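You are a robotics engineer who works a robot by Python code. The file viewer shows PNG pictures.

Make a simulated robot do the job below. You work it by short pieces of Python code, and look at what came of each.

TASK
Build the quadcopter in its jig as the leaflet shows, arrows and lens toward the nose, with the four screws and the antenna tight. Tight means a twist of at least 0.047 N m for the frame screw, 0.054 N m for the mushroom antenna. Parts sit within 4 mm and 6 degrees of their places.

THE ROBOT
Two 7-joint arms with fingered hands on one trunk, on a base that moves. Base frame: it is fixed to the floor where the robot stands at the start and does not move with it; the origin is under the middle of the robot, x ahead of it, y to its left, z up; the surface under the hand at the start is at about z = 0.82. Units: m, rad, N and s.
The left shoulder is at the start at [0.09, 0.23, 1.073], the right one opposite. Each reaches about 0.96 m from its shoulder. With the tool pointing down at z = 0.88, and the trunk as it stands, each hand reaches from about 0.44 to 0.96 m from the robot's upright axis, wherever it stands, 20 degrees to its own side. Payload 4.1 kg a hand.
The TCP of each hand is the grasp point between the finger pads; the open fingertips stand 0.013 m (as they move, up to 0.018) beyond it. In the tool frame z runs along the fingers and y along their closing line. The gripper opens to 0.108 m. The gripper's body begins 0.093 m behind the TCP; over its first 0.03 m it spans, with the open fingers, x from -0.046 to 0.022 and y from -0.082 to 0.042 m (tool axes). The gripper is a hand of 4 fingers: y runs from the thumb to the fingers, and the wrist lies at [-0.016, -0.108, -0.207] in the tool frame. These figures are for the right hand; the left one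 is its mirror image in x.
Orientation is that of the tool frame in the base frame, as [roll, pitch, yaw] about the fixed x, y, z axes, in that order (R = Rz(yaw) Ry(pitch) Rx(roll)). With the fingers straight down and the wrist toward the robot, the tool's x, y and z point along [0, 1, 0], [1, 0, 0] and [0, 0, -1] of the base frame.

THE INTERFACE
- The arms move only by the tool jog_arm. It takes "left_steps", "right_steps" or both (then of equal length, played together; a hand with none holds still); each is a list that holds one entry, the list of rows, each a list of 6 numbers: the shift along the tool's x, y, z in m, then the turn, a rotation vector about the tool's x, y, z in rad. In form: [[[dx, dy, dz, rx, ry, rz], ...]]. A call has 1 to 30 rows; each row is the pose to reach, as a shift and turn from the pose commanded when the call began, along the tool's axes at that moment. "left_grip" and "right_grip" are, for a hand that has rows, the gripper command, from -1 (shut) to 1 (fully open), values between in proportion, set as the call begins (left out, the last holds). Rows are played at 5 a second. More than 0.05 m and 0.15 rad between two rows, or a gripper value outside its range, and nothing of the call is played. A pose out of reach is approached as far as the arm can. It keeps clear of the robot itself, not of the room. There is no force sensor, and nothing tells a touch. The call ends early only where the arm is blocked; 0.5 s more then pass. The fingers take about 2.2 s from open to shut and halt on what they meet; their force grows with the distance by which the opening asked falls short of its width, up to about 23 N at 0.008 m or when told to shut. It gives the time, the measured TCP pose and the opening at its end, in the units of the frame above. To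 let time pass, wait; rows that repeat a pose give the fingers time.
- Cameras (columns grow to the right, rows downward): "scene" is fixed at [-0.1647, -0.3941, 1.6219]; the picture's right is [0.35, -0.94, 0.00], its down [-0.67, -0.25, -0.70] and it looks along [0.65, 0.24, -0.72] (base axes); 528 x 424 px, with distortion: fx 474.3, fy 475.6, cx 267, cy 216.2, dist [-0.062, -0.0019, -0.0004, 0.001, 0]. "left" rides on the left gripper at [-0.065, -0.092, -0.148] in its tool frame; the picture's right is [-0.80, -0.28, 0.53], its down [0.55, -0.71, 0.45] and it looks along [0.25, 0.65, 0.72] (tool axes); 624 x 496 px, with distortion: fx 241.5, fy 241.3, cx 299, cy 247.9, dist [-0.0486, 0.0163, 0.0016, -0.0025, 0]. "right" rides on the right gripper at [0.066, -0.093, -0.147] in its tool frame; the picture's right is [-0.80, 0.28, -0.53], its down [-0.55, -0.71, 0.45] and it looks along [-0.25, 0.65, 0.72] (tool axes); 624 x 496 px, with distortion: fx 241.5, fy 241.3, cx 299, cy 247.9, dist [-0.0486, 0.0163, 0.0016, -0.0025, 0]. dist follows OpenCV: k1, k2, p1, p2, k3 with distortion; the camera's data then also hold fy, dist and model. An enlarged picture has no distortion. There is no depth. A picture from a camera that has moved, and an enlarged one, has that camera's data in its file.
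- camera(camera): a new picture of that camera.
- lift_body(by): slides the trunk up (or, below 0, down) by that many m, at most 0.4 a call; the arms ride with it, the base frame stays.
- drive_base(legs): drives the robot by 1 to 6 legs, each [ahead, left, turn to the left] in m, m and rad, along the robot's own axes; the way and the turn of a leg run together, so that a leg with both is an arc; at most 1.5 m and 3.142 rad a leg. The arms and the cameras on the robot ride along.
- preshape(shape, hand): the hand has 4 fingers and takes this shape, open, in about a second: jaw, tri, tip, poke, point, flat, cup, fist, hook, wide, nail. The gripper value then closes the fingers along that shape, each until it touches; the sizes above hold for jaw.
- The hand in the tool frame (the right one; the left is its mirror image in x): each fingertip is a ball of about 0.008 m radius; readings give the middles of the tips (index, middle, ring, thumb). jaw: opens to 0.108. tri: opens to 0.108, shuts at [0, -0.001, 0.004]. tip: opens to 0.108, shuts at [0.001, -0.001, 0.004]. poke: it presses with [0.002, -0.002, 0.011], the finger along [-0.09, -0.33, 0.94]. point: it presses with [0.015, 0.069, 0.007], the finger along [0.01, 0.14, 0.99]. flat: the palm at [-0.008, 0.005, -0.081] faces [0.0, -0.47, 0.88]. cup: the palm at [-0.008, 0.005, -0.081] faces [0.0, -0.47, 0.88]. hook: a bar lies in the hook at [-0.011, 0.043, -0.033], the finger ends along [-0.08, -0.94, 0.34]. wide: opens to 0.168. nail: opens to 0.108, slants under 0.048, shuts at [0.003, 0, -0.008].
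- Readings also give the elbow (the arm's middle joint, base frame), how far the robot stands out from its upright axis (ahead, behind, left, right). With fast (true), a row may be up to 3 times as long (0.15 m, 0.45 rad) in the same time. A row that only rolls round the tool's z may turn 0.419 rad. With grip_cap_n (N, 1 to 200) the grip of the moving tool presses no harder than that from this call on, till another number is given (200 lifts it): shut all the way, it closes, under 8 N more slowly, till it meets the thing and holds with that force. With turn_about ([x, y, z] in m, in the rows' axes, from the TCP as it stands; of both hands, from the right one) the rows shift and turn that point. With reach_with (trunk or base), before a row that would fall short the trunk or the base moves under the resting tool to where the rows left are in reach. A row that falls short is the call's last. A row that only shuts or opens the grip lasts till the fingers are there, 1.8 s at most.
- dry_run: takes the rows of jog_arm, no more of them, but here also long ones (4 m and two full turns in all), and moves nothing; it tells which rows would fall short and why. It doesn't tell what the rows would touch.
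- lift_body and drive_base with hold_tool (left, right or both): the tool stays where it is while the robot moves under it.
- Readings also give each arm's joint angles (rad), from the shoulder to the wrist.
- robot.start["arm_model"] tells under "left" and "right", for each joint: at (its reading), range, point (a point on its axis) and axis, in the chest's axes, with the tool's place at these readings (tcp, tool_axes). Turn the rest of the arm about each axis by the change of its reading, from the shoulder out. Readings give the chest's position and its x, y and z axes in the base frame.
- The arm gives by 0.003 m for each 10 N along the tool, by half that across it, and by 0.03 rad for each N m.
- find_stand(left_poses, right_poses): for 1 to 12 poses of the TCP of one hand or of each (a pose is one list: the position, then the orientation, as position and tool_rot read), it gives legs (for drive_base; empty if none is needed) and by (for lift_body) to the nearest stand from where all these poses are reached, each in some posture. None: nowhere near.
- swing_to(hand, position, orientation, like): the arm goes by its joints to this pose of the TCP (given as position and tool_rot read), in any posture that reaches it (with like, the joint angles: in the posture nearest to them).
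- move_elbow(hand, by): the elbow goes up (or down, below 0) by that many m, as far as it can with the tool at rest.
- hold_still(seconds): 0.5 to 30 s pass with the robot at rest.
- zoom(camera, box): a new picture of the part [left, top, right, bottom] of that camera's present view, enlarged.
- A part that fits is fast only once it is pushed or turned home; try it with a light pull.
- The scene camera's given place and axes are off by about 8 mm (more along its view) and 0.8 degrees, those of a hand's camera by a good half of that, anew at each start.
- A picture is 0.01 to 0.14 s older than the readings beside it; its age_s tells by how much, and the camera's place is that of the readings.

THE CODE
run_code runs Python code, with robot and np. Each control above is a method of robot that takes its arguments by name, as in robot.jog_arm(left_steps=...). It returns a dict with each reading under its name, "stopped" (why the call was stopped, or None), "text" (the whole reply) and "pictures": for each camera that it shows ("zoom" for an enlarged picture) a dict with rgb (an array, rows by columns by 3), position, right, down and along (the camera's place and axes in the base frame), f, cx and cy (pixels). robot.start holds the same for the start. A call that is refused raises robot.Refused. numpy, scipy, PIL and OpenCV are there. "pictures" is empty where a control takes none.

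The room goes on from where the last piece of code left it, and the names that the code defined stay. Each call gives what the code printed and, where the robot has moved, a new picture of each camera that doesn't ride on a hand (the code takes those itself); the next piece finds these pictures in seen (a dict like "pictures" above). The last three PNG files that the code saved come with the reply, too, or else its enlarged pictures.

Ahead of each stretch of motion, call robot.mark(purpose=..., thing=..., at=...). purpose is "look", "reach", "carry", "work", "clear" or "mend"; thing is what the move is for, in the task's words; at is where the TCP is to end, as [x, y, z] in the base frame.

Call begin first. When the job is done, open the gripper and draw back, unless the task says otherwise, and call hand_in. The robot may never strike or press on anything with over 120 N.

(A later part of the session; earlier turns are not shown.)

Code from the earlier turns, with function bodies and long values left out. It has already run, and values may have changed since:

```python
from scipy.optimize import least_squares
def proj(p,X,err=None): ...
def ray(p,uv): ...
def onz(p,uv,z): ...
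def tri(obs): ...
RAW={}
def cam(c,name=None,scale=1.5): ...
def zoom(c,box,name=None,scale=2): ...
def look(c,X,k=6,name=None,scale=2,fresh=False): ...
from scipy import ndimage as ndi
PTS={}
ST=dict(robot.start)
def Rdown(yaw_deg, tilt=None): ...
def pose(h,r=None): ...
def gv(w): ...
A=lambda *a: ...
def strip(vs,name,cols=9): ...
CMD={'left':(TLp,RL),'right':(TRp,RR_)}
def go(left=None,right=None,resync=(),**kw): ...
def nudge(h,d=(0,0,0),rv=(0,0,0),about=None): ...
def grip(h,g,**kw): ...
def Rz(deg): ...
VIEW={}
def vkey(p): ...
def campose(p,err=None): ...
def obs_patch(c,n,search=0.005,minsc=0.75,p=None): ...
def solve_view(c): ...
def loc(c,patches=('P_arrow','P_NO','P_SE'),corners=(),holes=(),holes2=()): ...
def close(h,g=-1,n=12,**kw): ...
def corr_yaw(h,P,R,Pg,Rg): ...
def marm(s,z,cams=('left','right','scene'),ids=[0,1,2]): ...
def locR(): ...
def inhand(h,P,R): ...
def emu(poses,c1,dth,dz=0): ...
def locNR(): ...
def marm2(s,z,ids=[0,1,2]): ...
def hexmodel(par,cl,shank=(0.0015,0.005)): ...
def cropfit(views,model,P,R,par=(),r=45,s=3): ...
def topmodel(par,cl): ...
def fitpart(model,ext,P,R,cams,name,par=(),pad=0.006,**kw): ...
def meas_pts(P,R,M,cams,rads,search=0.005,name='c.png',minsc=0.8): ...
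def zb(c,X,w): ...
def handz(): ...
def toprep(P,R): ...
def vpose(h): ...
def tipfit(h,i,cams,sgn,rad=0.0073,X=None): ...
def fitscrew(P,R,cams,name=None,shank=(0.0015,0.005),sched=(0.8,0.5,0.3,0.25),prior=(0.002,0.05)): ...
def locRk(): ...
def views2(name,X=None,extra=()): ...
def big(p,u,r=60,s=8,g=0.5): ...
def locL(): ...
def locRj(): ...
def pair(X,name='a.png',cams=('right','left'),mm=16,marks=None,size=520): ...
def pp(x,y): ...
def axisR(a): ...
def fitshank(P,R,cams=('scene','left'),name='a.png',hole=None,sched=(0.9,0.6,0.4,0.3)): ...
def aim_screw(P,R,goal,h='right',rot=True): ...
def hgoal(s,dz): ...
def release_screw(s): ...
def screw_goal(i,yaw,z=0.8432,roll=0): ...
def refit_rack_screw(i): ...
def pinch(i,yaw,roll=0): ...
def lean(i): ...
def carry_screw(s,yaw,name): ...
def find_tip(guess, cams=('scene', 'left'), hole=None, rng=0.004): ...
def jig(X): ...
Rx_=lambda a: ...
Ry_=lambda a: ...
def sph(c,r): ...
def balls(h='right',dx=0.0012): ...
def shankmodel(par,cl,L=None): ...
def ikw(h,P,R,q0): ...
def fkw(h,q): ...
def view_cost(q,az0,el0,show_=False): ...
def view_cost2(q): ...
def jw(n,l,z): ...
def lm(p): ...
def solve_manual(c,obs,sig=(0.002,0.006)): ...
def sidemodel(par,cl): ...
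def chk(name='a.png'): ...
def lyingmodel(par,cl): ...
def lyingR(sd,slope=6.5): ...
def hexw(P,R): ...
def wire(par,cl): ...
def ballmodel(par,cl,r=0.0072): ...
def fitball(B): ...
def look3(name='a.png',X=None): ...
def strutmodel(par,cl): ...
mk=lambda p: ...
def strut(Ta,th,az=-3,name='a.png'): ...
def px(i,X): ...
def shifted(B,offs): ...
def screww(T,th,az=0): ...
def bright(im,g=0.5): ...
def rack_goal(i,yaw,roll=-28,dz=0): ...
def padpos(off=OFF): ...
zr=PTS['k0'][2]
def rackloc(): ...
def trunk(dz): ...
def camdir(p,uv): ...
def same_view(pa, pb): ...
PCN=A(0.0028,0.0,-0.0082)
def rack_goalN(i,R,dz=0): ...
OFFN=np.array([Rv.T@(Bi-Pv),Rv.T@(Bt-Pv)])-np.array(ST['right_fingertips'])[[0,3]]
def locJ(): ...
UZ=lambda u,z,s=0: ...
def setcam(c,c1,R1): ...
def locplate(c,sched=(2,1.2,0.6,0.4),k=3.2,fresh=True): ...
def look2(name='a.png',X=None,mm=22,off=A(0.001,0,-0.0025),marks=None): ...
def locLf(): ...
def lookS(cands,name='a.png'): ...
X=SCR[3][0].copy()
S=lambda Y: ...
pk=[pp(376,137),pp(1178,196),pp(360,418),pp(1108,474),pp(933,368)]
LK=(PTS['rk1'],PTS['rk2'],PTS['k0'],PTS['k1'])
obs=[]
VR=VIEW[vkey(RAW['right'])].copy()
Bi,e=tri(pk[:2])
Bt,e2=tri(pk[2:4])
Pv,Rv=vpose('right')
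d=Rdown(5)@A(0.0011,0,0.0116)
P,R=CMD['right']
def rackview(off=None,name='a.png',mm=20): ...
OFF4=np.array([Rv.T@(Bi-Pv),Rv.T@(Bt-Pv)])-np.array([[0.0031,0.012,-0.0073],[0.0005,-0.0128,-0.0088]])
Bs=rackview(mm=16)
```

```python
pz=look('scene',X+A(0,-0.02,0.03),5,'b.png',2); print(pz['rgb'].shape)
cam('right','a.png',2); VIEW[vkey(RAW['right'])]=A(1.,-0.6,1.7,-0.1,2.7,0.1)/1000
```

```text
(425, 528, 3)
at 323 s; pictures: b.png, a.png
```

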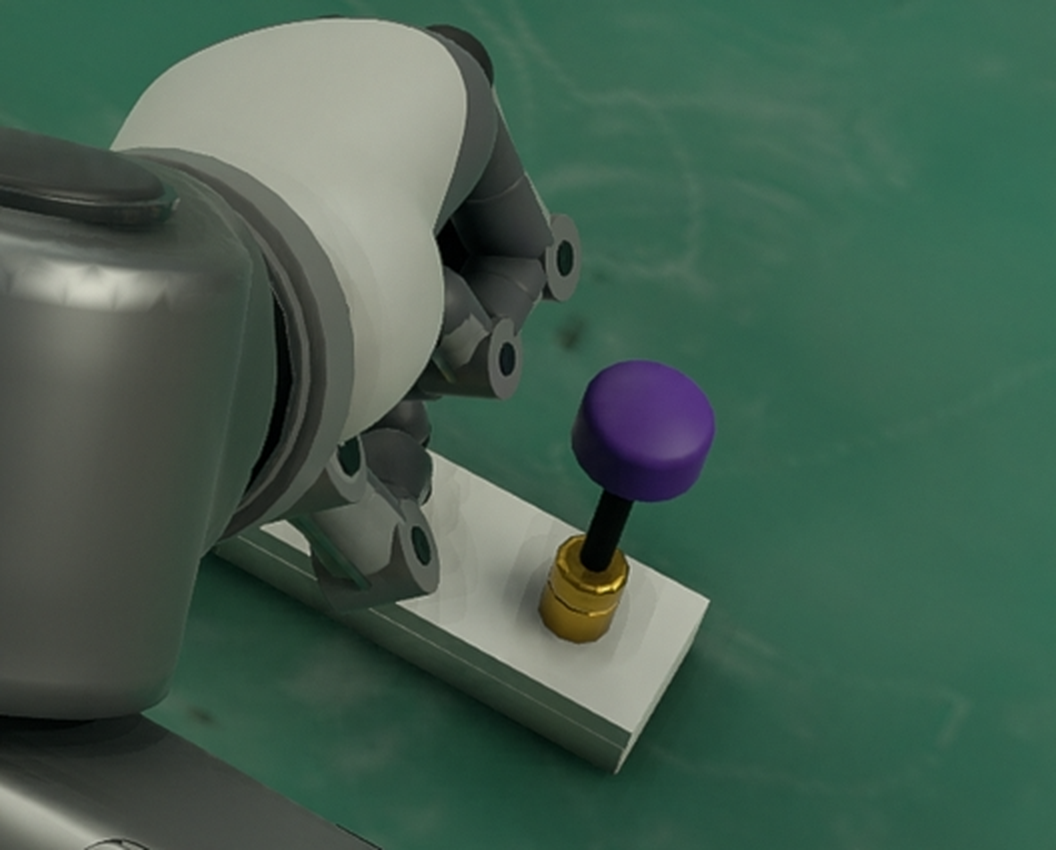

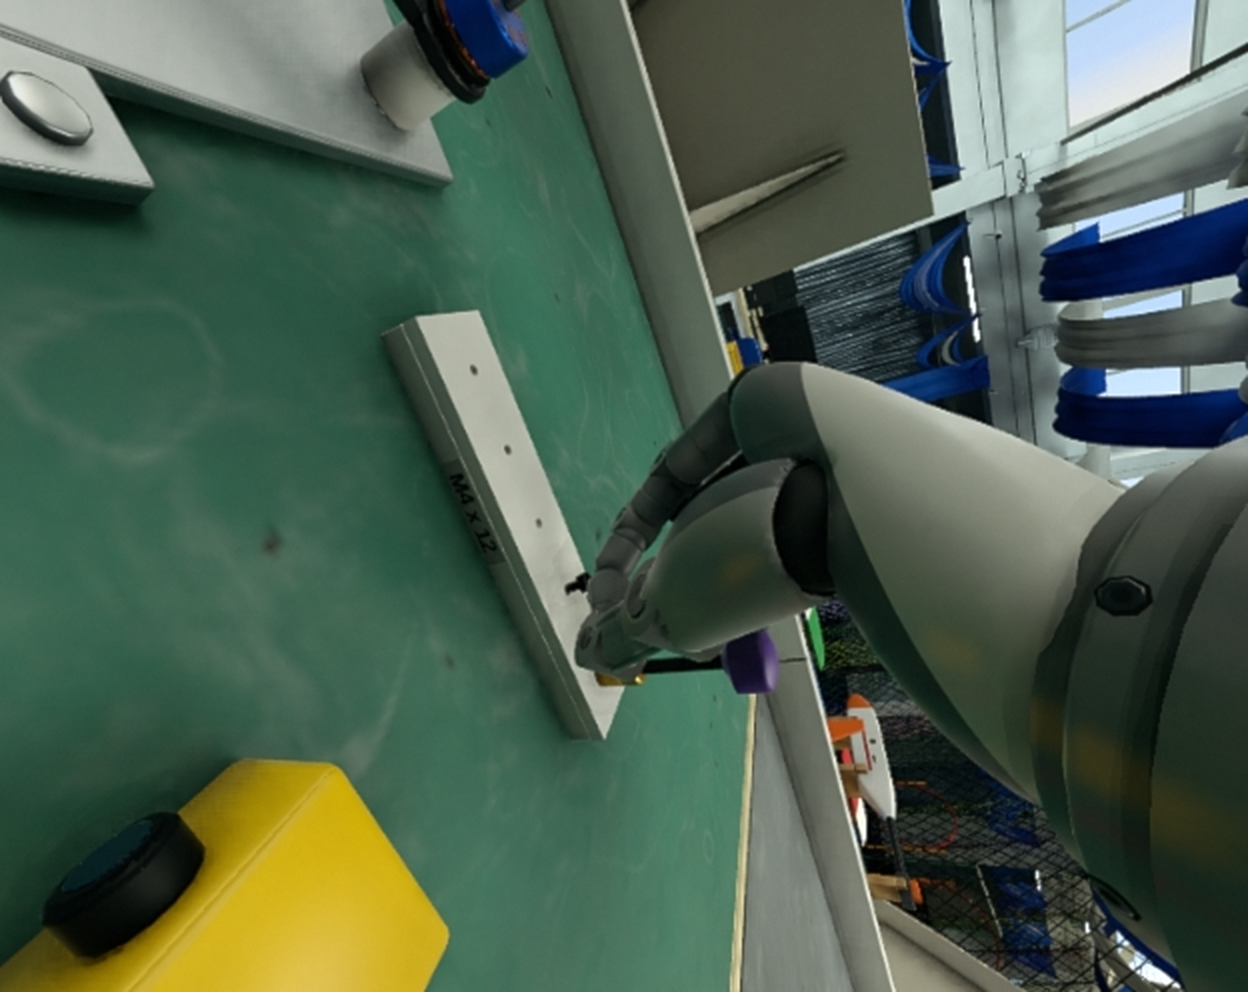

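```python
zp=lambda x,y: (A(x,y)+.5)/2-.5
Pv,Rv=vpose('right')
def ontool(p,uv,xv):
    c,d=ray(p,uv); cl=Rv.T@(c-Pv); dl=Rv.T@d; return (cl+dl*(xv-cl[0])/dl[0])*1000
print('ring DIP',ontool(pz,zp(507,358),-0.0375),'ring PIP',ontool(pz,zp(564,258),-0.0385),'thumb IP',ontool(pz,zp(421,545),-0.009),'thumb MCP',ontool(pz,zp(349,458),-0.010))
base=onz(pz,zp(577,610),zr); print('nut base',base)
def height(p,uv,xy):
    c,d=ray(p,uv); t=((xy-c[:2])@d[:2])/(d[:2]@d[:2]); return c+t*d
ct,e=tri([(pz,zp(647,412)),(RAW['right'],zp(773,660))]); print('cap top',ct,e)
print('cap top on axis',height(pz,zp(647,412),base[:2]),'cap bottom',height(pz,zp(637,450),base[:2]),'nut top',height(pz,zp(593,562),base[:2]))
sc=np.linalg.norm(ct-campose(pz)[0])/pz['f']/2; print('cap dia',137*sc*1000,'nut dia',76*sc*1000,'rod',32*sc*1000, 'mm/px',sc*1000)
print((base-X)*1000,np.linalg.norm((base-X)[:2]))
```

```text
ring DIP [-37.5    -11.4371 -56.5453] ring PIP [-38.5     21.6464 -37.4685] thumb IP [ -9.     -27.192  -17.8577] thumb MCP [-10.     -31.0332 -56.7729]
nut base [ 0.3915 -0.4575  0.8382]
cap top [ 0.3892 -0.4562  0.9076] [0.0003394226198461713, 0.0003394226198462675]
cap top on axis [ 0.3916 -0.4567  0.9041] cap bottom [ 0.3915 -0.4574  0.8923] nut top [ 0.3916 -0.4571  0.8547]
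cap dia 26.4506015679285 nut dia 14.673326417245006 rod 6.178242701997898 mm/px 0.19307008443743431
[ -9.9856 -39.446  -10.2218] 0.04069026309257391
at 323 s; pictures: none, as the robot has not moved
```

```python
robot.mark(purpose='mend',thing='fourth frame screw',at=(CMD['right'][0]-A(0,0,0.009)).tolist())
r=grip('right',gv(0.017),grip_cap_n=200); Bs=rackview(mm=18)
```

```text
right t 324.5 [ 0.4028 -0.4222  0.8501] yaw 5.02 z [ 0.1529 -0.4797 -0.864 ] w 0.017 q [ 1.17  1.   -1.7   2.01  0.18 -1.18  1.24] el [0.0385, -0.5741, 1.1459]
[[0.0019, 0.0159, -0.0073], [-0.0086, -0.0041, -0.0516], [-0.0272, -0.007, -0.0604], [0.0015, -0.017, -0.0087]]
[ 1.  -0.6  1.9 -0.1  2.7  0.1]
[ 0.61 16.86 10.56] [  1.14 -14.69   6.02] [0.87 1.08 8.29] [[0.0019, 0.0159, -0.0073], [-0.0086, -0.0041, -0.0516], [-0.0272, -0.007, -0.0604], [0.0015, -0.017, -0.0087]]
at 325 s; pictures: scene, a.png
```

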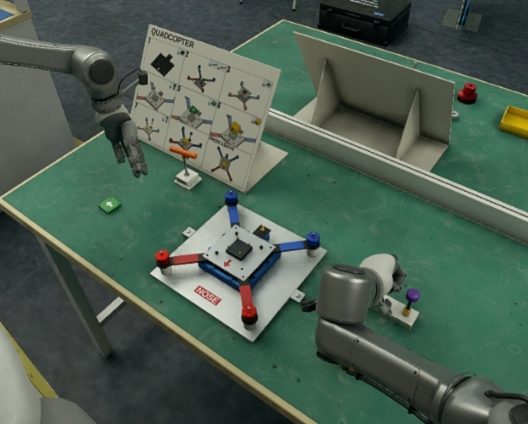

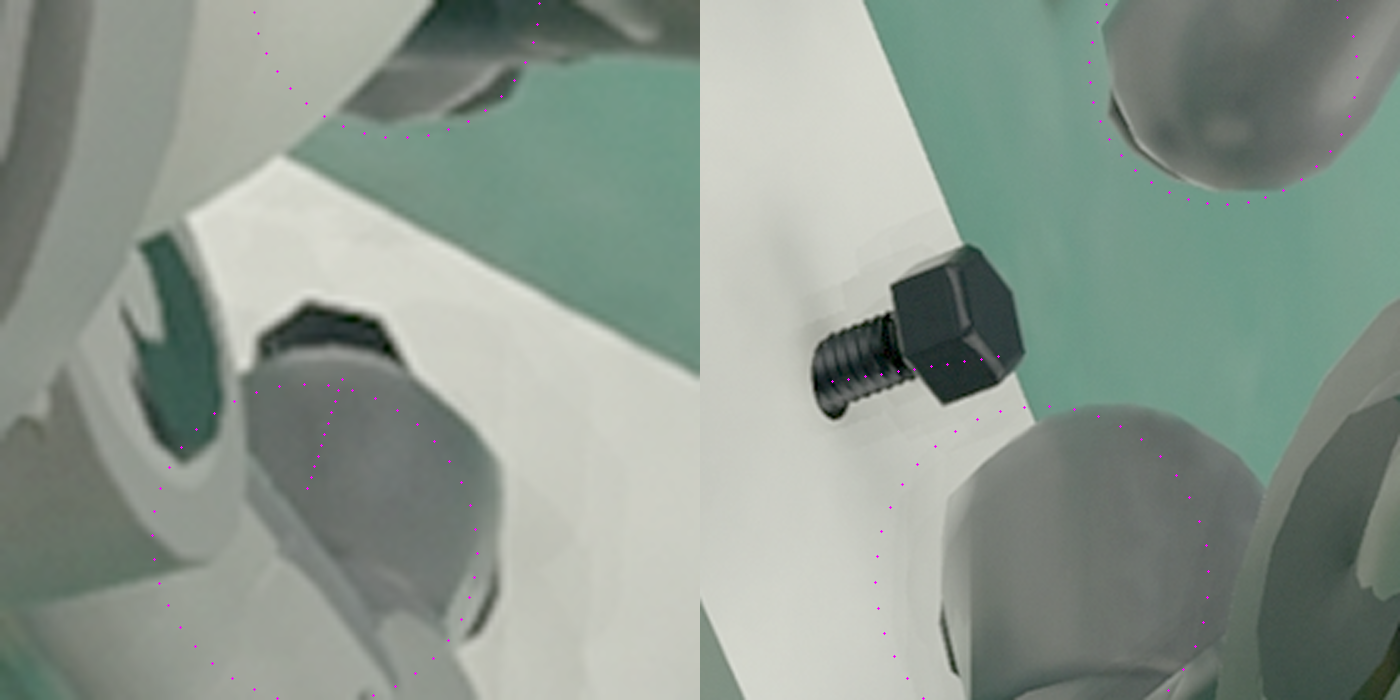

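```python
Bi=shifted(Bs[0],[(0,(-3,-15)),(1,(14,-14))]); Bt=shifted(Bs[1],[(0,(27,-30)),(1,(64,0))])
X2,e=tri([pp(332,358),pp(993,317)]); print(S(X2),e)
ax=X2-(X-A(0,0,0.0154)); 
P3,R3=fitscrew(X2,axisR(ax)@Rz(5),('right',),name='b.png',sched=(0.6,0.4,0.3),prior=(0.0004,0.3))
print(S(P3),'flats',np.degrees(np.arctan2(R3[1,0],R3[0,0]))%60,'lean',np.degrees(R3[:,2]@Rdown(5)))
```

```text
[ 0.98 17.21 11.46] [0.11 0.11]
[  0.32 -14.6    9.02] [0.06 0.06]
[ 0.6   1.89 -0.53] [0.00025527291893169513, 0.0002552729189318515]
 fit: [('right', 56, 0.05)] P [ 0.4034 -0.4169  0.8477] ypr [ 0.2   3.75 -9.74] 
[ 0.96  2.03 -0.67] flats 0.20302965370279216 lean [  9.3468   4.4867 -56.3499]
at 325 s; pictures: b.png
```

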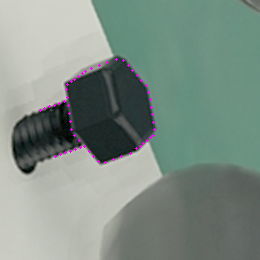

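```python
P,R=CMD['right']; R2=Rdown(1)@Ry_(-29)@Rx_(-3); Pn=P+R@PCN-A(0,0,0.0110)-R2@PCN
r=go(right=[(Pn+A(0,0,0.004),R2,0.003,0.04),(Pn,R2,0.002)],rg=gv(0.013))
Pv,Rv=vpose('right'); OFF4=np.array([[0.0005,-0.0005,-0.0015],[0.0,0.0,-0.0025]])
Bs=rackview(mm=20)
```

```text
err mm [ 0.0831  0.1107 -0.367 ] mrad [-4.8 -2.  -2.2] | right t 326.4 [ 0.4017 -0.4217  0.84  ] yaw 2.34 z [ 0.0615 -0.4875 -0.871 ] w 0.0122 q [ 1.19  0.96 -1.71  1.97  0.28 -1.21  1.22] el [0.0572, -0.5642, 1.1493]
[-0.4  0.4  1.3 -0.7  1.7 -0.2]
[ 1.21 14.   -2.96] [  2.48 -13.82  -0.49] [ 1.84  0.09 -1.72] [[0.0025, 0.0142, -0.0065], [-0.0086, -0.0041, -0.0516], [-0.0273, -0.0076, -0.0586], [0.0011, -0.014, -0.0088]]
at 326 s; pictures: scene, a.png
```

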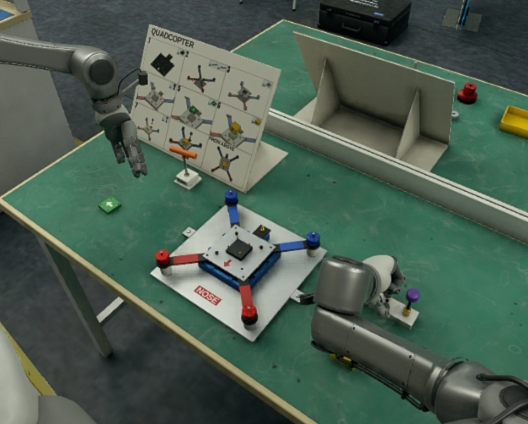

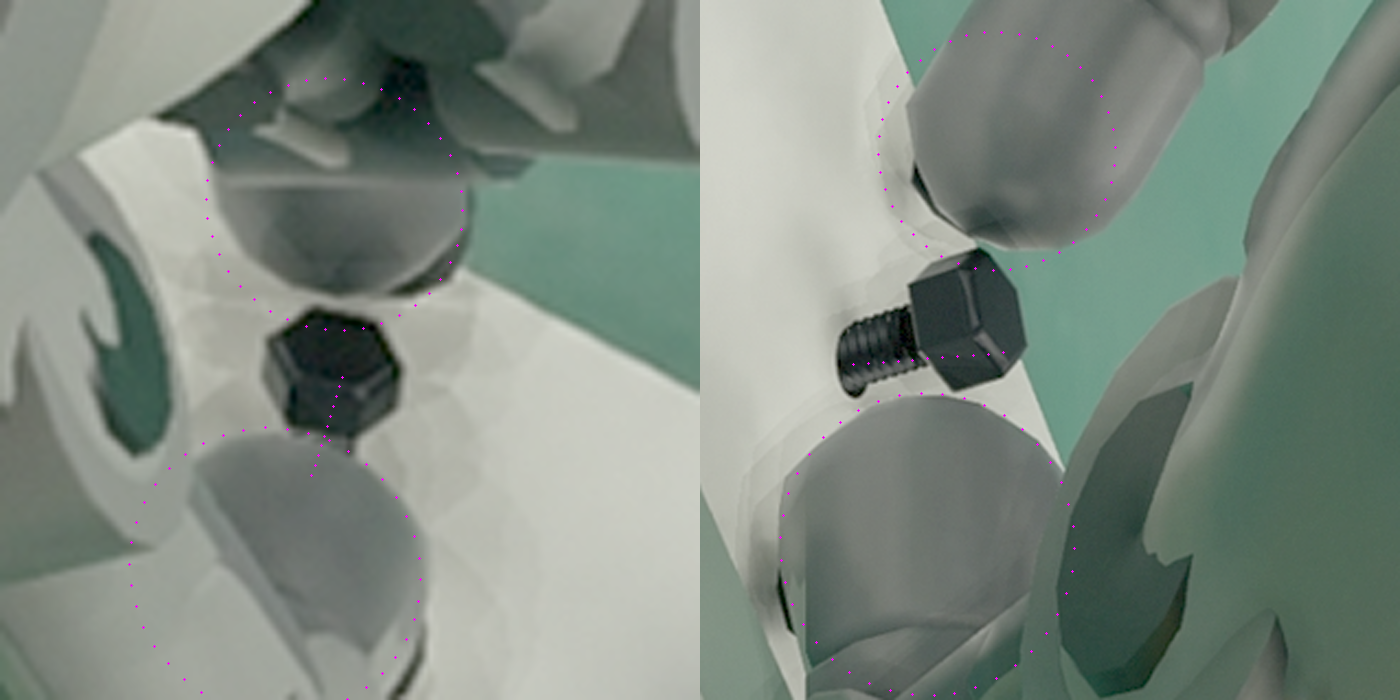

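```python
r=go(right=[(*nudge('right',Rdown(5)@A(-0.0016,0.0003,0.0003)),0.002)])
OFF4=np.array([[0.0012,0.0005,-0.0035],[0.0,0.0,-0.0025]])
Bs=rackview(name='c.png',mm=20)
```

```text
err mm [ 0.9448  1.6784 -0.767 ] mrad [-3.8 -4.6 -2.7] | right t 327.1 [ 0.403  -0.4217  0.8393] yaw 2.31 z [ 0.0635 -0.4866 -0.8713] w 0.0123 q [ 1.19  0.96 -1.71  1.97  0.28 -1.21  1.22] el [0.0551, -0.5636, 1.1444]
[ 0.7 -0.4  1.8 -0.2  2.4  0.1]
[ 2.31 17.5  -1.22] [  2.05 -11.33  -0.31] [ 2.18  3.08 -0.76] [[0.0025, 0.0142, -0.0065], [-0.0086, -0.0041, -0.0516], [-0.0273, -0.0076, -0.0586], [0.0011, -0.014, -0.0088]]
at 327 s; pictures: scene, c.png
```

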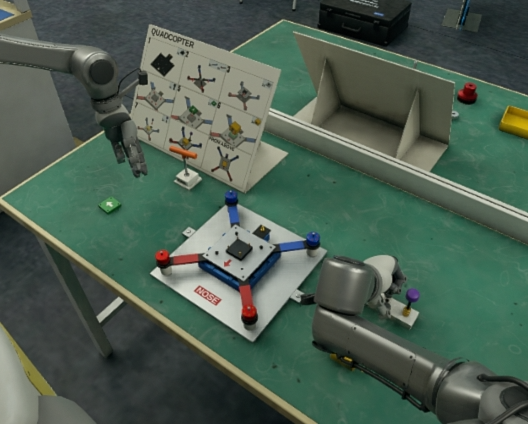

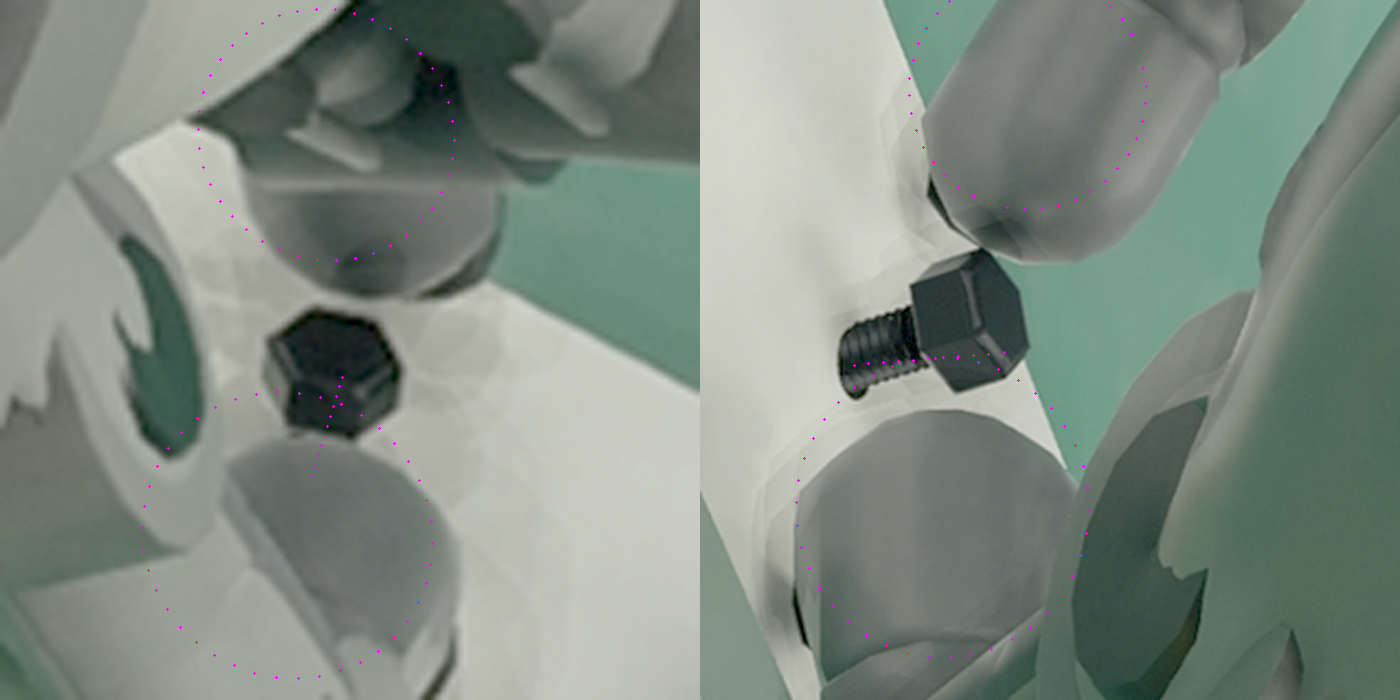

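```python
close('right',n=3,grip_cap_n=1.5)
def rv2(name,mm=18):
    cam('scene'); cam('right'); VIEW[vkey(RAW['right'])]=A(0.4,-0.2,1.5,-0.2,2.4,0.1)/1000; return pair(X+A(0,0,0.002),name,('scene','right'),mm,size=460)
a=rv2(None)
robot.mark(purpose='carry',thing='fourth frame screw',at=(PTS['uNR']+A(0,0,0.012)).tolist())
r=go(right=[(*nudge('right',(0,0,0.0055)),0.003)]); print(ST['right_fingertips'])
b=rv2(None); strip(a+b,'a.png',4)
```

```text
right t 328.1 [ 0.4031 -0.4217  0.8393] yaw 2.25 z [ 0.063  -0.4849 -0.8723] w 0.0035 q [ 1.19  0.96 -1.71  1.97  0.28 -1.21  1.22] el [0.0551, -0.5636, 1.1444]
[[0.0031, 0.0099, -0.0071], [-0.0088, -0.0045, -0.0534], [-0.0265, -0.0071, -0.0616], [0.0012, -0.0101, -0.0086]]
 err mm [ 0.4448  0.3784 -0.667 ] mrad [-4.8 -3.8 -2.2] | right t 329.3 [ 0.4025 -0.423   0.8449] yaw 2.34 z [ 0.063  -0.4875 -0.8709] w 0.0035 q [ 1.2   0.96 -1.7   1.98  0.29 -1.21  1.22] el [0.0561, -0.5639, 1.1535]
[[0.0031, 0.0099, -0.0071], [-0.0091, -0.0036, -0.0542], [-0.0265, -0.0063, -0.0631], [0.0012, -0.0101, -0.0086]]
at 329 s; pictures: scene, a.png
```

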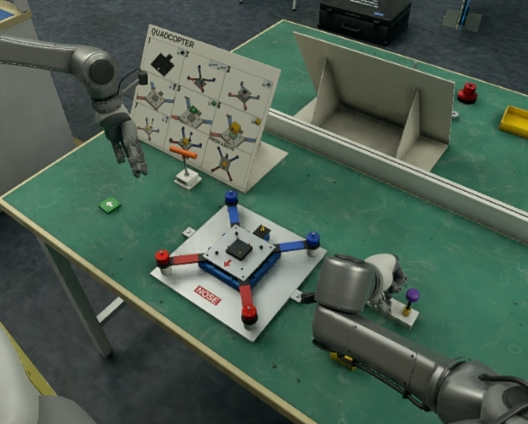

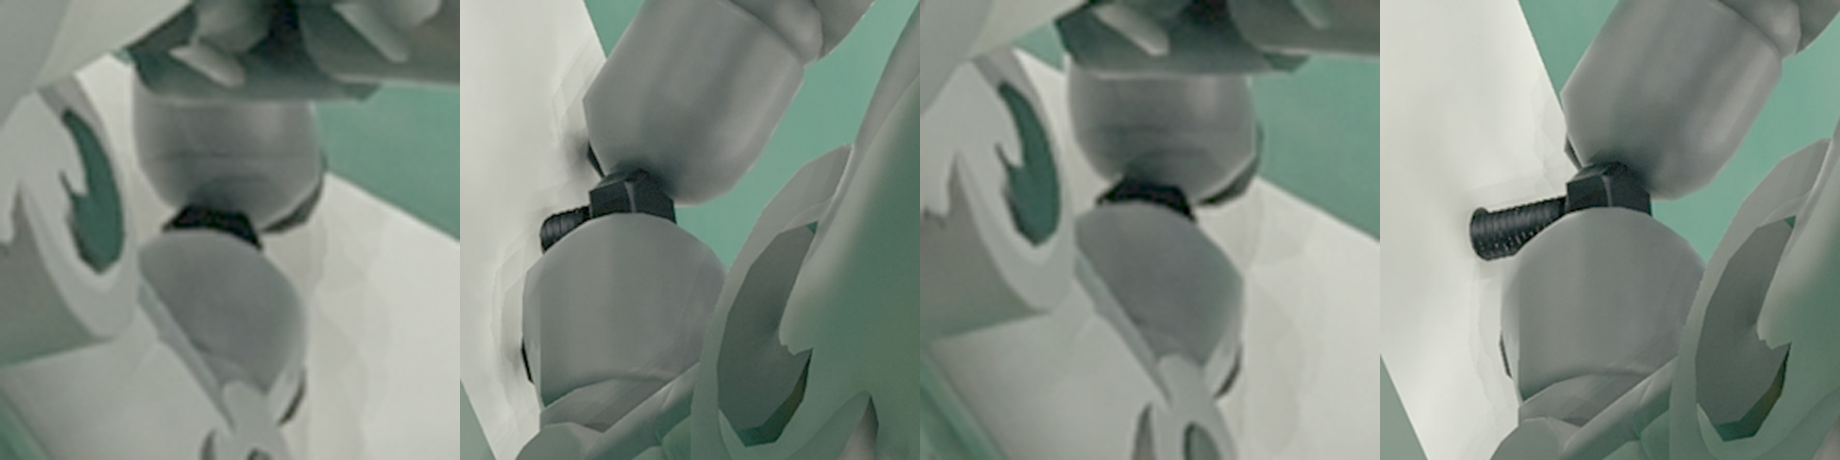

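```python
P,R=CMD['right'][0].copy(),CMD['right'][1].copy()
U=PTS['uNR'].copy()
tip0=A(0.4015,-0.418,0.8382-0.0007)
c_,s_=np.cos(np.radians(6)),np.sin(np.radians(6))
Qx=np.array([[1,0,0],[0,c_,-s_],[0,s_,c_]])
a_=np.radians(-24); Qz=np.array([[np.cos(a_),-np.sin(a_),0],[np.sin(a_),np.cos(a_),0],[0,0,1]])
Q=Qz@Qx
Tg=U+A(0,0,0.006)+Q@(P-tip0)
R2=Q@R
a_=np.radians(-12); Qh=np.array([[np.cos(a_),-np.sin(a_),0],[np.sin(a_),np.cos(a_),0],[0,0,1]])
mid=A(0.396,-0.385,0.900); top=A(Tg[0],Tg[1]-0.035,0.908); top2=A(Tg[0],Tg[1]-0.003,0.897)
print(P,Tg)
robot.mark(purpose='carry',thing='fourth screw',at=[float(v) for v in Tg])
go(right=[(P+A(0,0.001,0.014),R,0.014),(mid,R,0.04),(A(0.38,-0.28,0.925),Qh@Qx@R,0.05),(top,R2,0.05),(top2,R2,0.03),(Tg,R2,0.012)])
print(pose('right'))
pair(U+A(0,0,0.008),'p.png',cams=('left','right'),mm=50)
```

```text
[ 0.4021 -0.4234  0.8456] [ 0.3641 -0.1368  0.8782]
 err mm [1.4106 1.1715 0.0019] mrad [-4.1 -0.5 -2.6] | right t 333.0 [ 0.3655 -0.1356  0.8782] yaw -21.97 z [-0.1033 -0.3838 -0.9176] w 0.0035 q [ 1.63  0.3  -1.81  2.01  0.96 -1.75  2.05] el [0.229, -0.3363, 1.2155]
(array([ 0.3655, -0.1356,  0.8782]), array([[ 0.3628,  0.9261, -0.1033],
       [ 0.8445, -0.3736, -0.3838],
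       [-0.394 ,  0.052 , -0.9176]]))
at 333 s; pictures: scene, p.png
```

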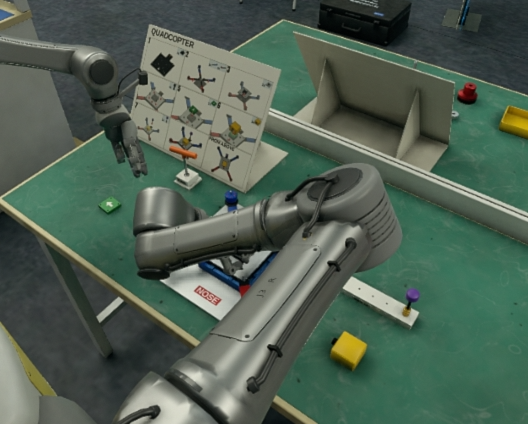

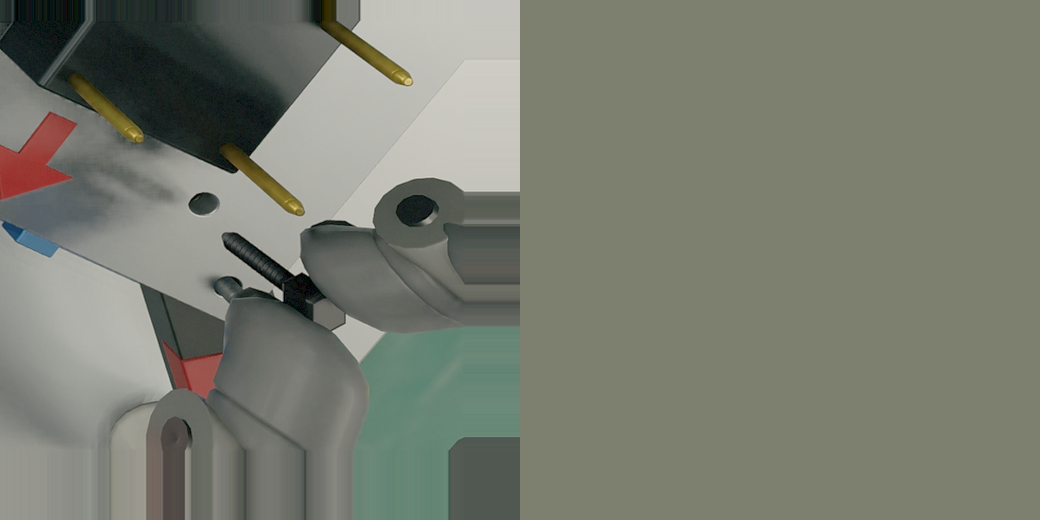

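```python
import inspect
a=cam('left','l.png'); b=cam('right','r.png')
print(proj(a,U),proj(b,U))
```

```text
[575.4089 450.8351] [284.3598 295.1582]
at 333 s; pictures: l.png, r.png
```

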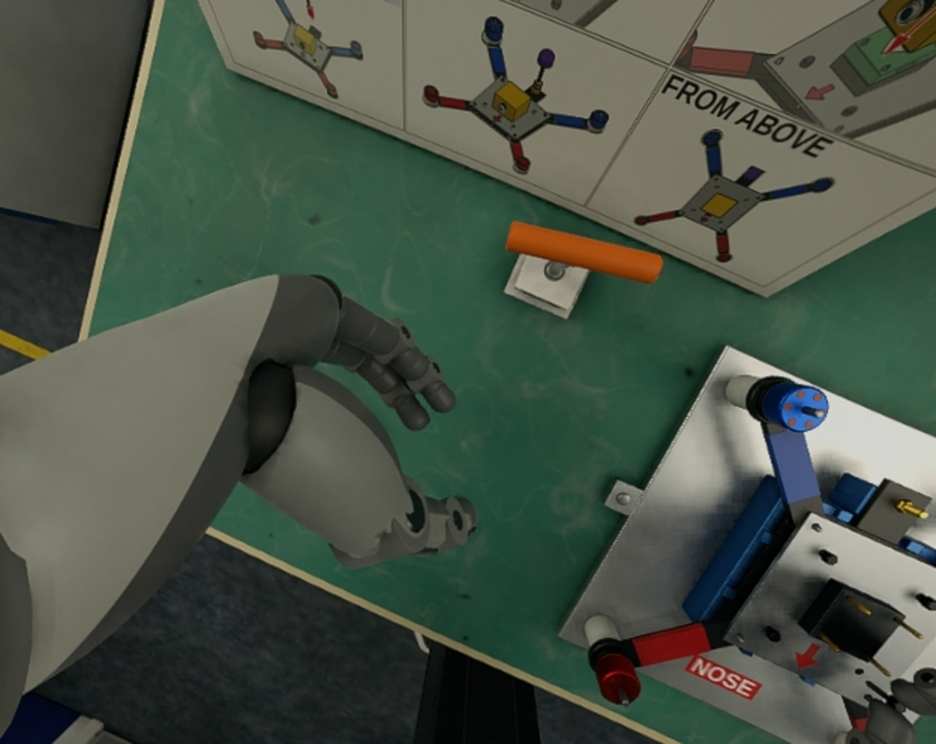

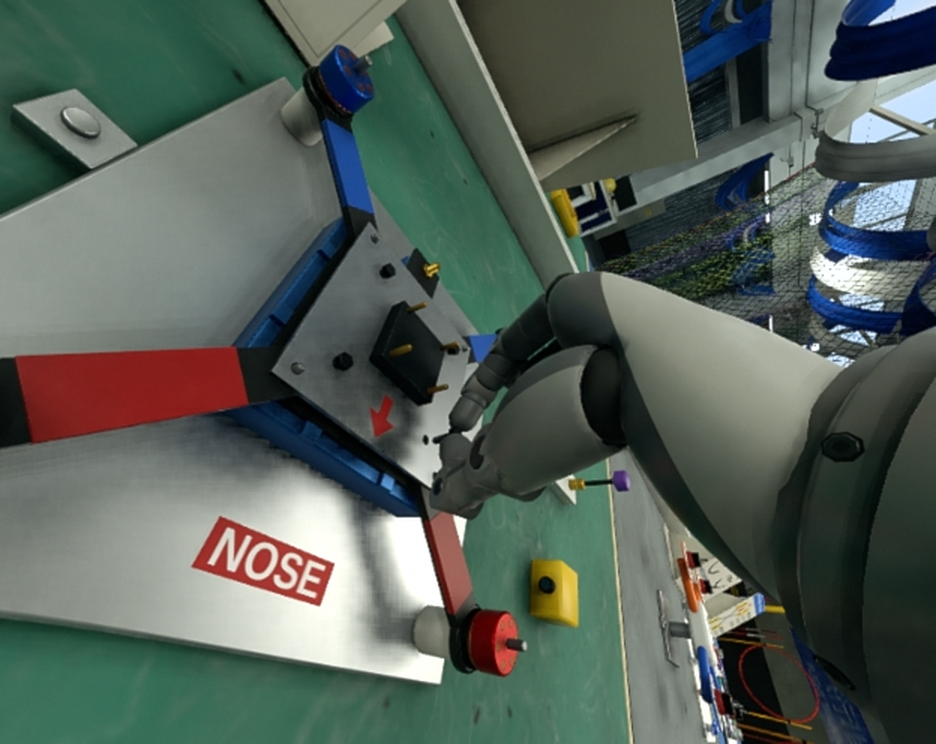

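```python
print(VIEW.keys() if hasattr(VIEW,'keys') else VIEW)
zr_=zoom('right',[262,268,322,316],'zr.png',scale=1.5)
zl_=zoom('left',[555,430,615,478],'zl.png',scale=1.5)
print(zr_['rgb'].shape, proj(zr_,U)*1.5, proj(zl_,U)*1.5)
```

```text
26)), ('right', np.float64(0.4003), np.float64(-0.1699), np.float64(1.0258)), ('left', np.float64(0.2379), np.float64(0.1102), np.float64(1.1097)), ('left', np.float64(0.2384), np.float64(0.1102), np.float64(1.1095)), ('right', np.float64(0.4545), np.float64(-0.1), np.float64(1.045)), ('right', np.float64(0.6273), np.float64(-0.2351), np.float64(1.0513)), ('left', np.float64(0.2382), np.float64(0.1107), np.float64(1.1096)), ('right', np.float64(0.4552), np.float64(-0.103), np.float64(1.0434)), ('right', np.float64(0.4532), np.float64(-0.0988), np.float64(1.0431)), ('left', np.float64(0.2381), np.float64(0.1107), np.float64(1.1096)), ('right', np.float64(0.4526), np.float64(-0.0986), np.float64(1.0356)), ('left', np.float64(0.2381), np.float64(0.1106), np.float64(1.1096)), ('right', np.float64(0.4529), np.float64(-0.0986), np.float64(1.029)), ('left', np.float64(0.2384), np.float64(0.1102), np.float64(1.1098)), ('right', np.float64(0.1501), np.float64(-0.3468), np.float64(1.0533)), ('left', np.float64(0.2383), np.float64(0.1119), np.float64(1.1103)), ('right', np.float64(0.1648), np.float64(-0.1483), np.float64(1.0466)), ('left', np.float64(0.2383), np.float64(0.1119), np.float64(1.1104)), ('right', np.float64(0.1604), np.float64(-0.148), np.float64(1.0345)), ('right', np.float64(0.1621), np.float64(-0.1463), np.float64(1.0285)), ('left', np.float64(0.2384), np.float64(0.112), np.float64(1.1103)), ('right', np.float64(0.1617), np.float64(-0.1482), np.float64(1.0222)), ('right', np.float64(0.3409), np.float64(-0.401), np.float64(1.0833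)), ('left', np.float64(0.6646), np.float64(0.2505), np.float64(1.0353)), ('right', np.float64(0.3396), np.float64(-0.402), np.float64(1.083)), ('right', np.float64(0.3397), np.float64(-0.4031), np.float64(1.0828)), ('right', np.float64(0.3398), np.float64(-0.4031), np.float64(1.0828)), ('right', np.float64(0.3398), np.float64(-0.403), np.float64(1.0828)), ('left', np.float64(0.2032), np.float64(0.1141), np.float64(1.0738)), ('right', np.float64(0.3376), np.float64(-0.405), np.float64(1.0237)), ('right', np.float64(0.3363), np.float64(-0.4111), np.float64(0.9921)), ('right', np.float64(0.3347), np.float64(-0.4112), np.float64(0.9979)), ('left', np.float64(0.2031), np.float64(0.1142), np.float64(1.0738)), ('left', np.float64(0.2031), np.float64(0.1139), np.float64(1.0738)), ('right', np.float64(0.3183), np.float64(-0.2954), np.float64(1.0154)), ('left', np.float64(0.2028), np.float64(0.1141), np.float64(1.074)), ('right', np.float64(0.3256), np.float64(-0.2945), np.float64(0.983)), ('left', np.float64(0.2031), np.float64(0.1138), np.float64(1.0739)), ('right', np.float64(0.3232), np.float64(-0.294), np.float64(0.9868)), ('right', np.float64(0.3187), np.float64(-0.2943), np.float64(0.9921)), ('left', np.float64(0.2028), np.float64(0.1139), np.float64(1.0733)), ('right', np.float64(0.3391), np.float64(-0.217), np.float64(1.0291)), ('left', np.float64(0.2029), np.float64(0.1139), np.float64(1.0733)), ('left', np.float64(0.2032), np.float64(0.1125), np.float64(1.0732)), ('right', np.float64(0.3051), np.float64(-0.3578), np.float64(1.0084)), ('right', np.float64(0.3054), np.float64(-0.3558), np.float64(0.9892)), ('left', np.float64(0.2036), np.float64(0.114), np.float64(1.0728)), ('left', np.float64(0.2036), np.float64(0.1142), np.float64(1.0728)), ('right', np.float64(0.43),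 np.float64(-0.2013), np.float64(1.0272)), ('left', np.float64(0.2038), np.float64(0.1141), np.float64(1.0726)), ('right', np.float64(0.4423), np.float64(-0.1858), np.float64(1.0194)), ('left', np.float64(0.2037), np.float64(0.1142), np.float64(1.0726)), ('right', np.float64(0.4388), np.float64(-0.1845), np.float64(1.0153)), ('left', np.float64(0.2037), np.float64(0.1141), np.float64(1.0726)), ('right', np.float64(0.4375), np.float64(-0.1846), np.float64(1.0201)), ('left', np.float64(0.5674), np.float64(0.1595), np.float64(1.0935)), ('right', np.float64(0.2128), np.float64(-0.1305), np.float64(0.8638)), ('right', np.float64(0.2126), np.float64(-0.1305), np.float64(0.8568)), ('right', np.float64(0.2118), np.float64(-0.1301), np.float64(0.8581)), ('right', np.float64(0.211), np.float64(-0.1286), np.float64(0.8536)), ('right', np.float64(0.2084), np.float64(-0.1296), np.float64(0.8562)), ('right', np.float64(0.2085), np.float64(-0.1299), np.float64(0.8523)), ('right', np.float64(0.3422), np.float64(-0.2048), np.float64(0.9849)), ('right', np.float64(0.3369), np.float64(-0.2074), np.float64(0.9813)), ('left', np.float64(0.5673), np.float64(0.1595), np.float64(1.0935)), ('right', np.float64(0.3345), np.float64(-0.2067), np.float64(0.9823)), ('right', np.float64(0.3328), np.float64(-0.2066), np.float64(0.9858)), ('right', np.float64(0.33), np.float64(-0.2068), np.float64(0.9891)), ('right', np.float64(0.3077), np.float64(0.0052), np.float64(1.0273)), ('left', np.float64(0.567), np.float64(0.1595), np.float64(1.0936)), ('right', np.float64(0.3056), np.float64(0.006), np.float64(1.024)), ('left', np.float64(0.5671), np.float64(0.1597), np.float64(1.0935)), ('right', np.float64(0.3061), np.float64(0.0062), np.float64(1.0245)), ('right', np.float64(0.2772), np.float64(0.0091), np.float64(1.0039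)), ('left', np.float64(0.5673), np.float64(0.1597), np.float64(1.0935)), ('left', np.float64(0.5673), np.float64(0.1596), np.float64(1.0935)), ('left', np.float64(0.5672), np.float64(0.1596), np.float64(1.0935)), ('right', np.float64(0.3466), np.float64(-0.2445), np.float64(0.9589)), ('right', np.float64(0.344), np.float64(-0.2441), np.float64(0.9483)), ('right', np.float64(0.3462), np.float64(-0.2437), np.float64(0.9484)), ('right', np.float64(0.3453), np.float64(-0.2432), np.float64(0.9563)), ('right', np.float64(0.3339), np.float64(-0.2577), np.float64(0.9432)), ('right', np.float64(0.3181), np.float64(-0.2699), np.float64(0.9432)), ('right', np.float64(0.318), np.float64(-0.27), np.float64(0.9428)), ('right', np.float64(0.3194), np.float64(-0.2685), np.float64(0.942)), ('right', np.float64(0.3182), np.float64(-0.2698), np.float64(0.9474)), ('right', np.float64(0.3782), np.float64(0.0468), np.float64(0.9806)), ('left', np.float64(0.5678), np.float64(0.1597), np.float64(1.1006)), ('right', np.float64(0.3588), np.float64(-0.1683), np.float64(1.0074)), ('right', np.float64(0.3584), np.float64(-0.1623), np.float64(1.0064)), ('right', np.float64(0.3582), np.float64(-0.1621), np.float64(1.0062)), ('left', np.float64(0.5676), np.float64(0.1596), np.float64(1.1008)), ('right', np.float64(0.3869), np.float64(0.0029), np.float64(1.0556)), ('left', np.float64(0.5678), np.float64(0.1597), np.float64(1.1007)), ('right', np.float64(0.3679), np.float64(0.009), np.float64(1.0159)), ('right', np.float64(0.3661), np.float64(0.0104), np.float64(1.0113)), ('left', np.float64(0.5674), np.float64(0.1597), np.float64(1.101)), ('right', np.float64(0.3669), np.float64(0.0106), np.float64(1.0133)), ('left', np.float64(0.5678), np.float64(0.1597), np.float64(1.1008)), ('right', np.float64(0.3415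), np.float64(0.0128), np.float64(0.9945)), ('left', np.float64(0.5677), np.float64(0.1597), np.float64(1.1008)), ('right', np.float64(0.3245), np.float64(0.0132), np.float64(0.98)), ('left', np.float64(0.5675), np.float64(0.1595), np.float64(1.1009)), ('right', np.float64(0.3167), np.float64(0.0142), np.float64(0.9804)), ('right', np.float64(0.2866), np.float64(-0.3036), np.float64(0.9407)), ('right', np.float64(0.2858), np.float64(-0.3021), np.float64(0.9312)), ('right', np.float64(0.286), np.float64(-0.3021), np.float64(0.9311)), ('right', np.float64(0.287), np.float64(-0.3026), np.float64(0.9346)), ('right', np.float64(0.287), np.float64(-0.3025), np.float64(0.9346)), ('right', np.float64(0.3001), np.float64(-0.2969), np.float64(0.9327)), ('right', np.float64(0.299), np.float64(-0.2983), np.float64(0.9321)), ('right', np.float64(0.2991), np.float64(-0.2983), np.float64(0.9321)), ('right', np.float64(0.3005), np.float64(-0.2994), np.float64(0.9365))])
(497, 624, 3) [349.6513 419.9029] [336.3974 334.7694]
at 333 s; pictures: zr.png, zl.png
```

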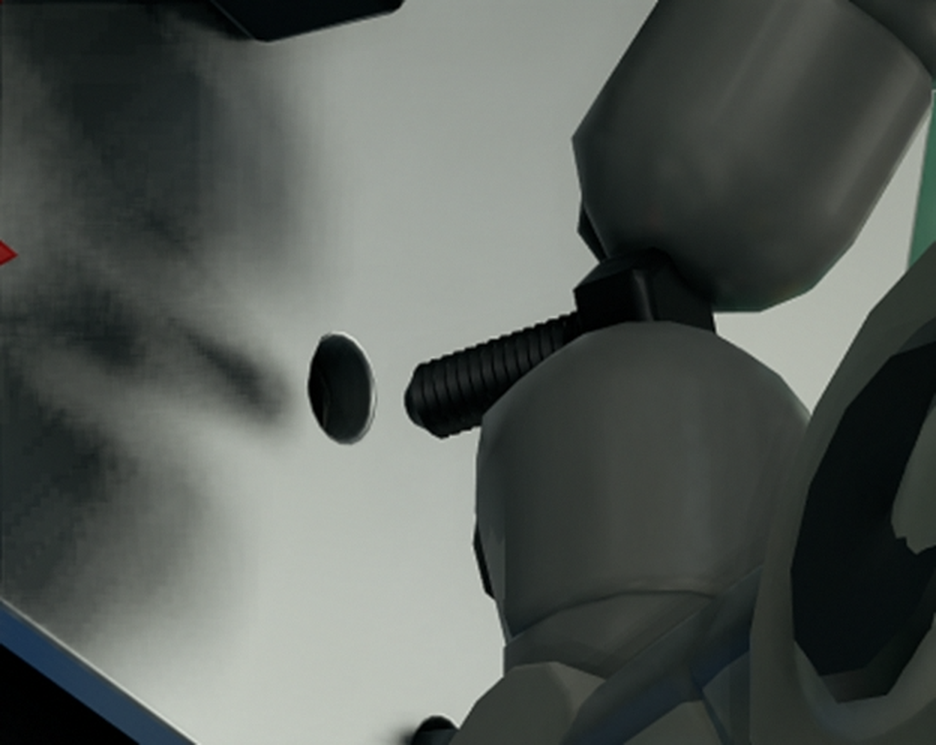

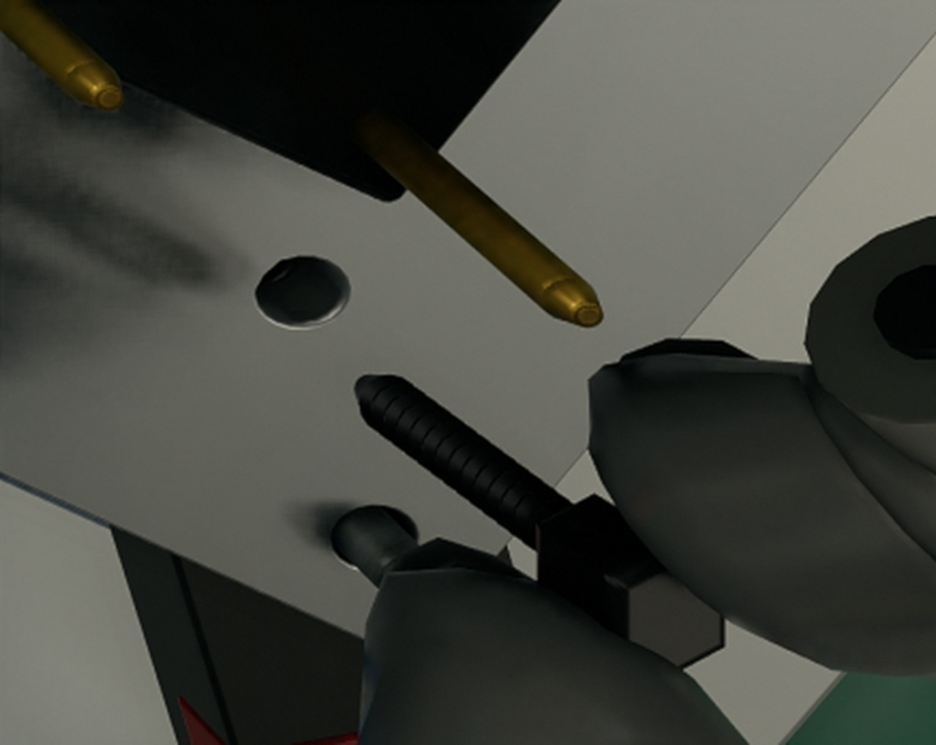

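```python
def reltri(pics,hole_uv,pt_uv,U,sc=1.5):
    obs=[]
    for p,h,t in zip(pics,hole_uv,pt_uv):
        off=proj(p,U)-np.array(h)/sc
        obs.append((p,np.array(t)/sc+off))
    return tri(obs)
Tt=reltri([zr_,zl_],[(341,388),(302,292)],[(413,399),(365,388)],U)
print(Tt)
T_=Tt[0] if isinstance(Tt,tuple) else Tt
print((T_-U)*1000)
def axis_from(pics,lines,sc=1.5):
    ns=[]
    for p,(a,b) in zip(pics,lines):
        ra=ray(p,np.array(a)/sc); rb=ray(p,np.array(b)/sc)
        da=ra[1] if isinstance(ra,tuple) else ra; db=rb[1] if isinstance(rb,tuple) else rb
        ns.append(np.cross(da,db)/np.linalg.norm(np.cross(da,db)))
    ax=np.cross(ns[0],ns[1]); print('cond',np.linalg.norm(ax)); ax/=np.linalg.norm(ax)
    return ax*np.sign(ax[2])
print(axis_from([zr_,zl_],[((428,400),(590,346)),((380,399),(675,612))]))
print(campose(zr_)[0] if isinstance(campose(zr_),tuple) else campose(zr_), zr_['position'], zl_['position'])
```

```text
(array([ 0.3646, -0.13  ,  0.87  ]), [7.598855958668667e-05, 7.598855958647903e-05])
[-1.467   0.8726  5.3065]
cond 0.7865097917549405
[ 0.1749 -0.0872  0.9807]
[0.3154 0.0163 0.984 ] [0.3189 0.0099 0.9828] [0.5679 0.1593 1.1008]
at 333 s; pictures: none, as the robot has not moved
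```

```python
from scipy.spatial.transform import Rotation as Rsp
ax=A(0.1749,-0.0872,0.9807); k=np.cross(ax,A(0,0,1)); k/=np.linalg.norm(k)
Qc=Rsp.from_rotvec(k*np.radians(7)).as_matrix()
P,R=CMD['right'][0].copy(),CMD['right'][1].copy()
Pm,Rm=pose('right')
tipc=T_+(P-Pm)*0   # pivot
Pn=U+A(0,0,0.0018)+Qc@(P-T_)
print((Pn-P)*1000)
go(right=[(Pn,Qc@R,0.05,0.15)])
def two(U,sz=60):
    out=[]
    for c,n in (('right','zr.png'),('left','zl.png')):
        a=cam(c); uv=proj(a,U+A(0,0,0.006))
        l=int(min(max(uv[0]-sz/2,0),624-sz)); t=int(min(max(uv[1]-0.4*sz,0),496-0.8*sz))
        out.append(zoom(c,[l,t,l+sz,int(t+0.8*sz)],n,scale=1.5))
    return out
zr_,zl_=two(U)
```

```text
[ 0.5608 -0.4208 -3.2594]
 err mm [2.3498 0.1923 0.5612] mrad [-2.7 -0.2 -0.7] | right t 333.7 [ 0.367  -0.137   0.8755] yaw -21.78 z [-0.0032 -0.4325 -0.9016] w 0.0035 q [ 1.66  0.25 -1.89  2.02  0.9  -1.79  2.16] el [0.2349, -0.3181, 1.218]
at 334 s; pictures: scene, zr.png, zl.png
```

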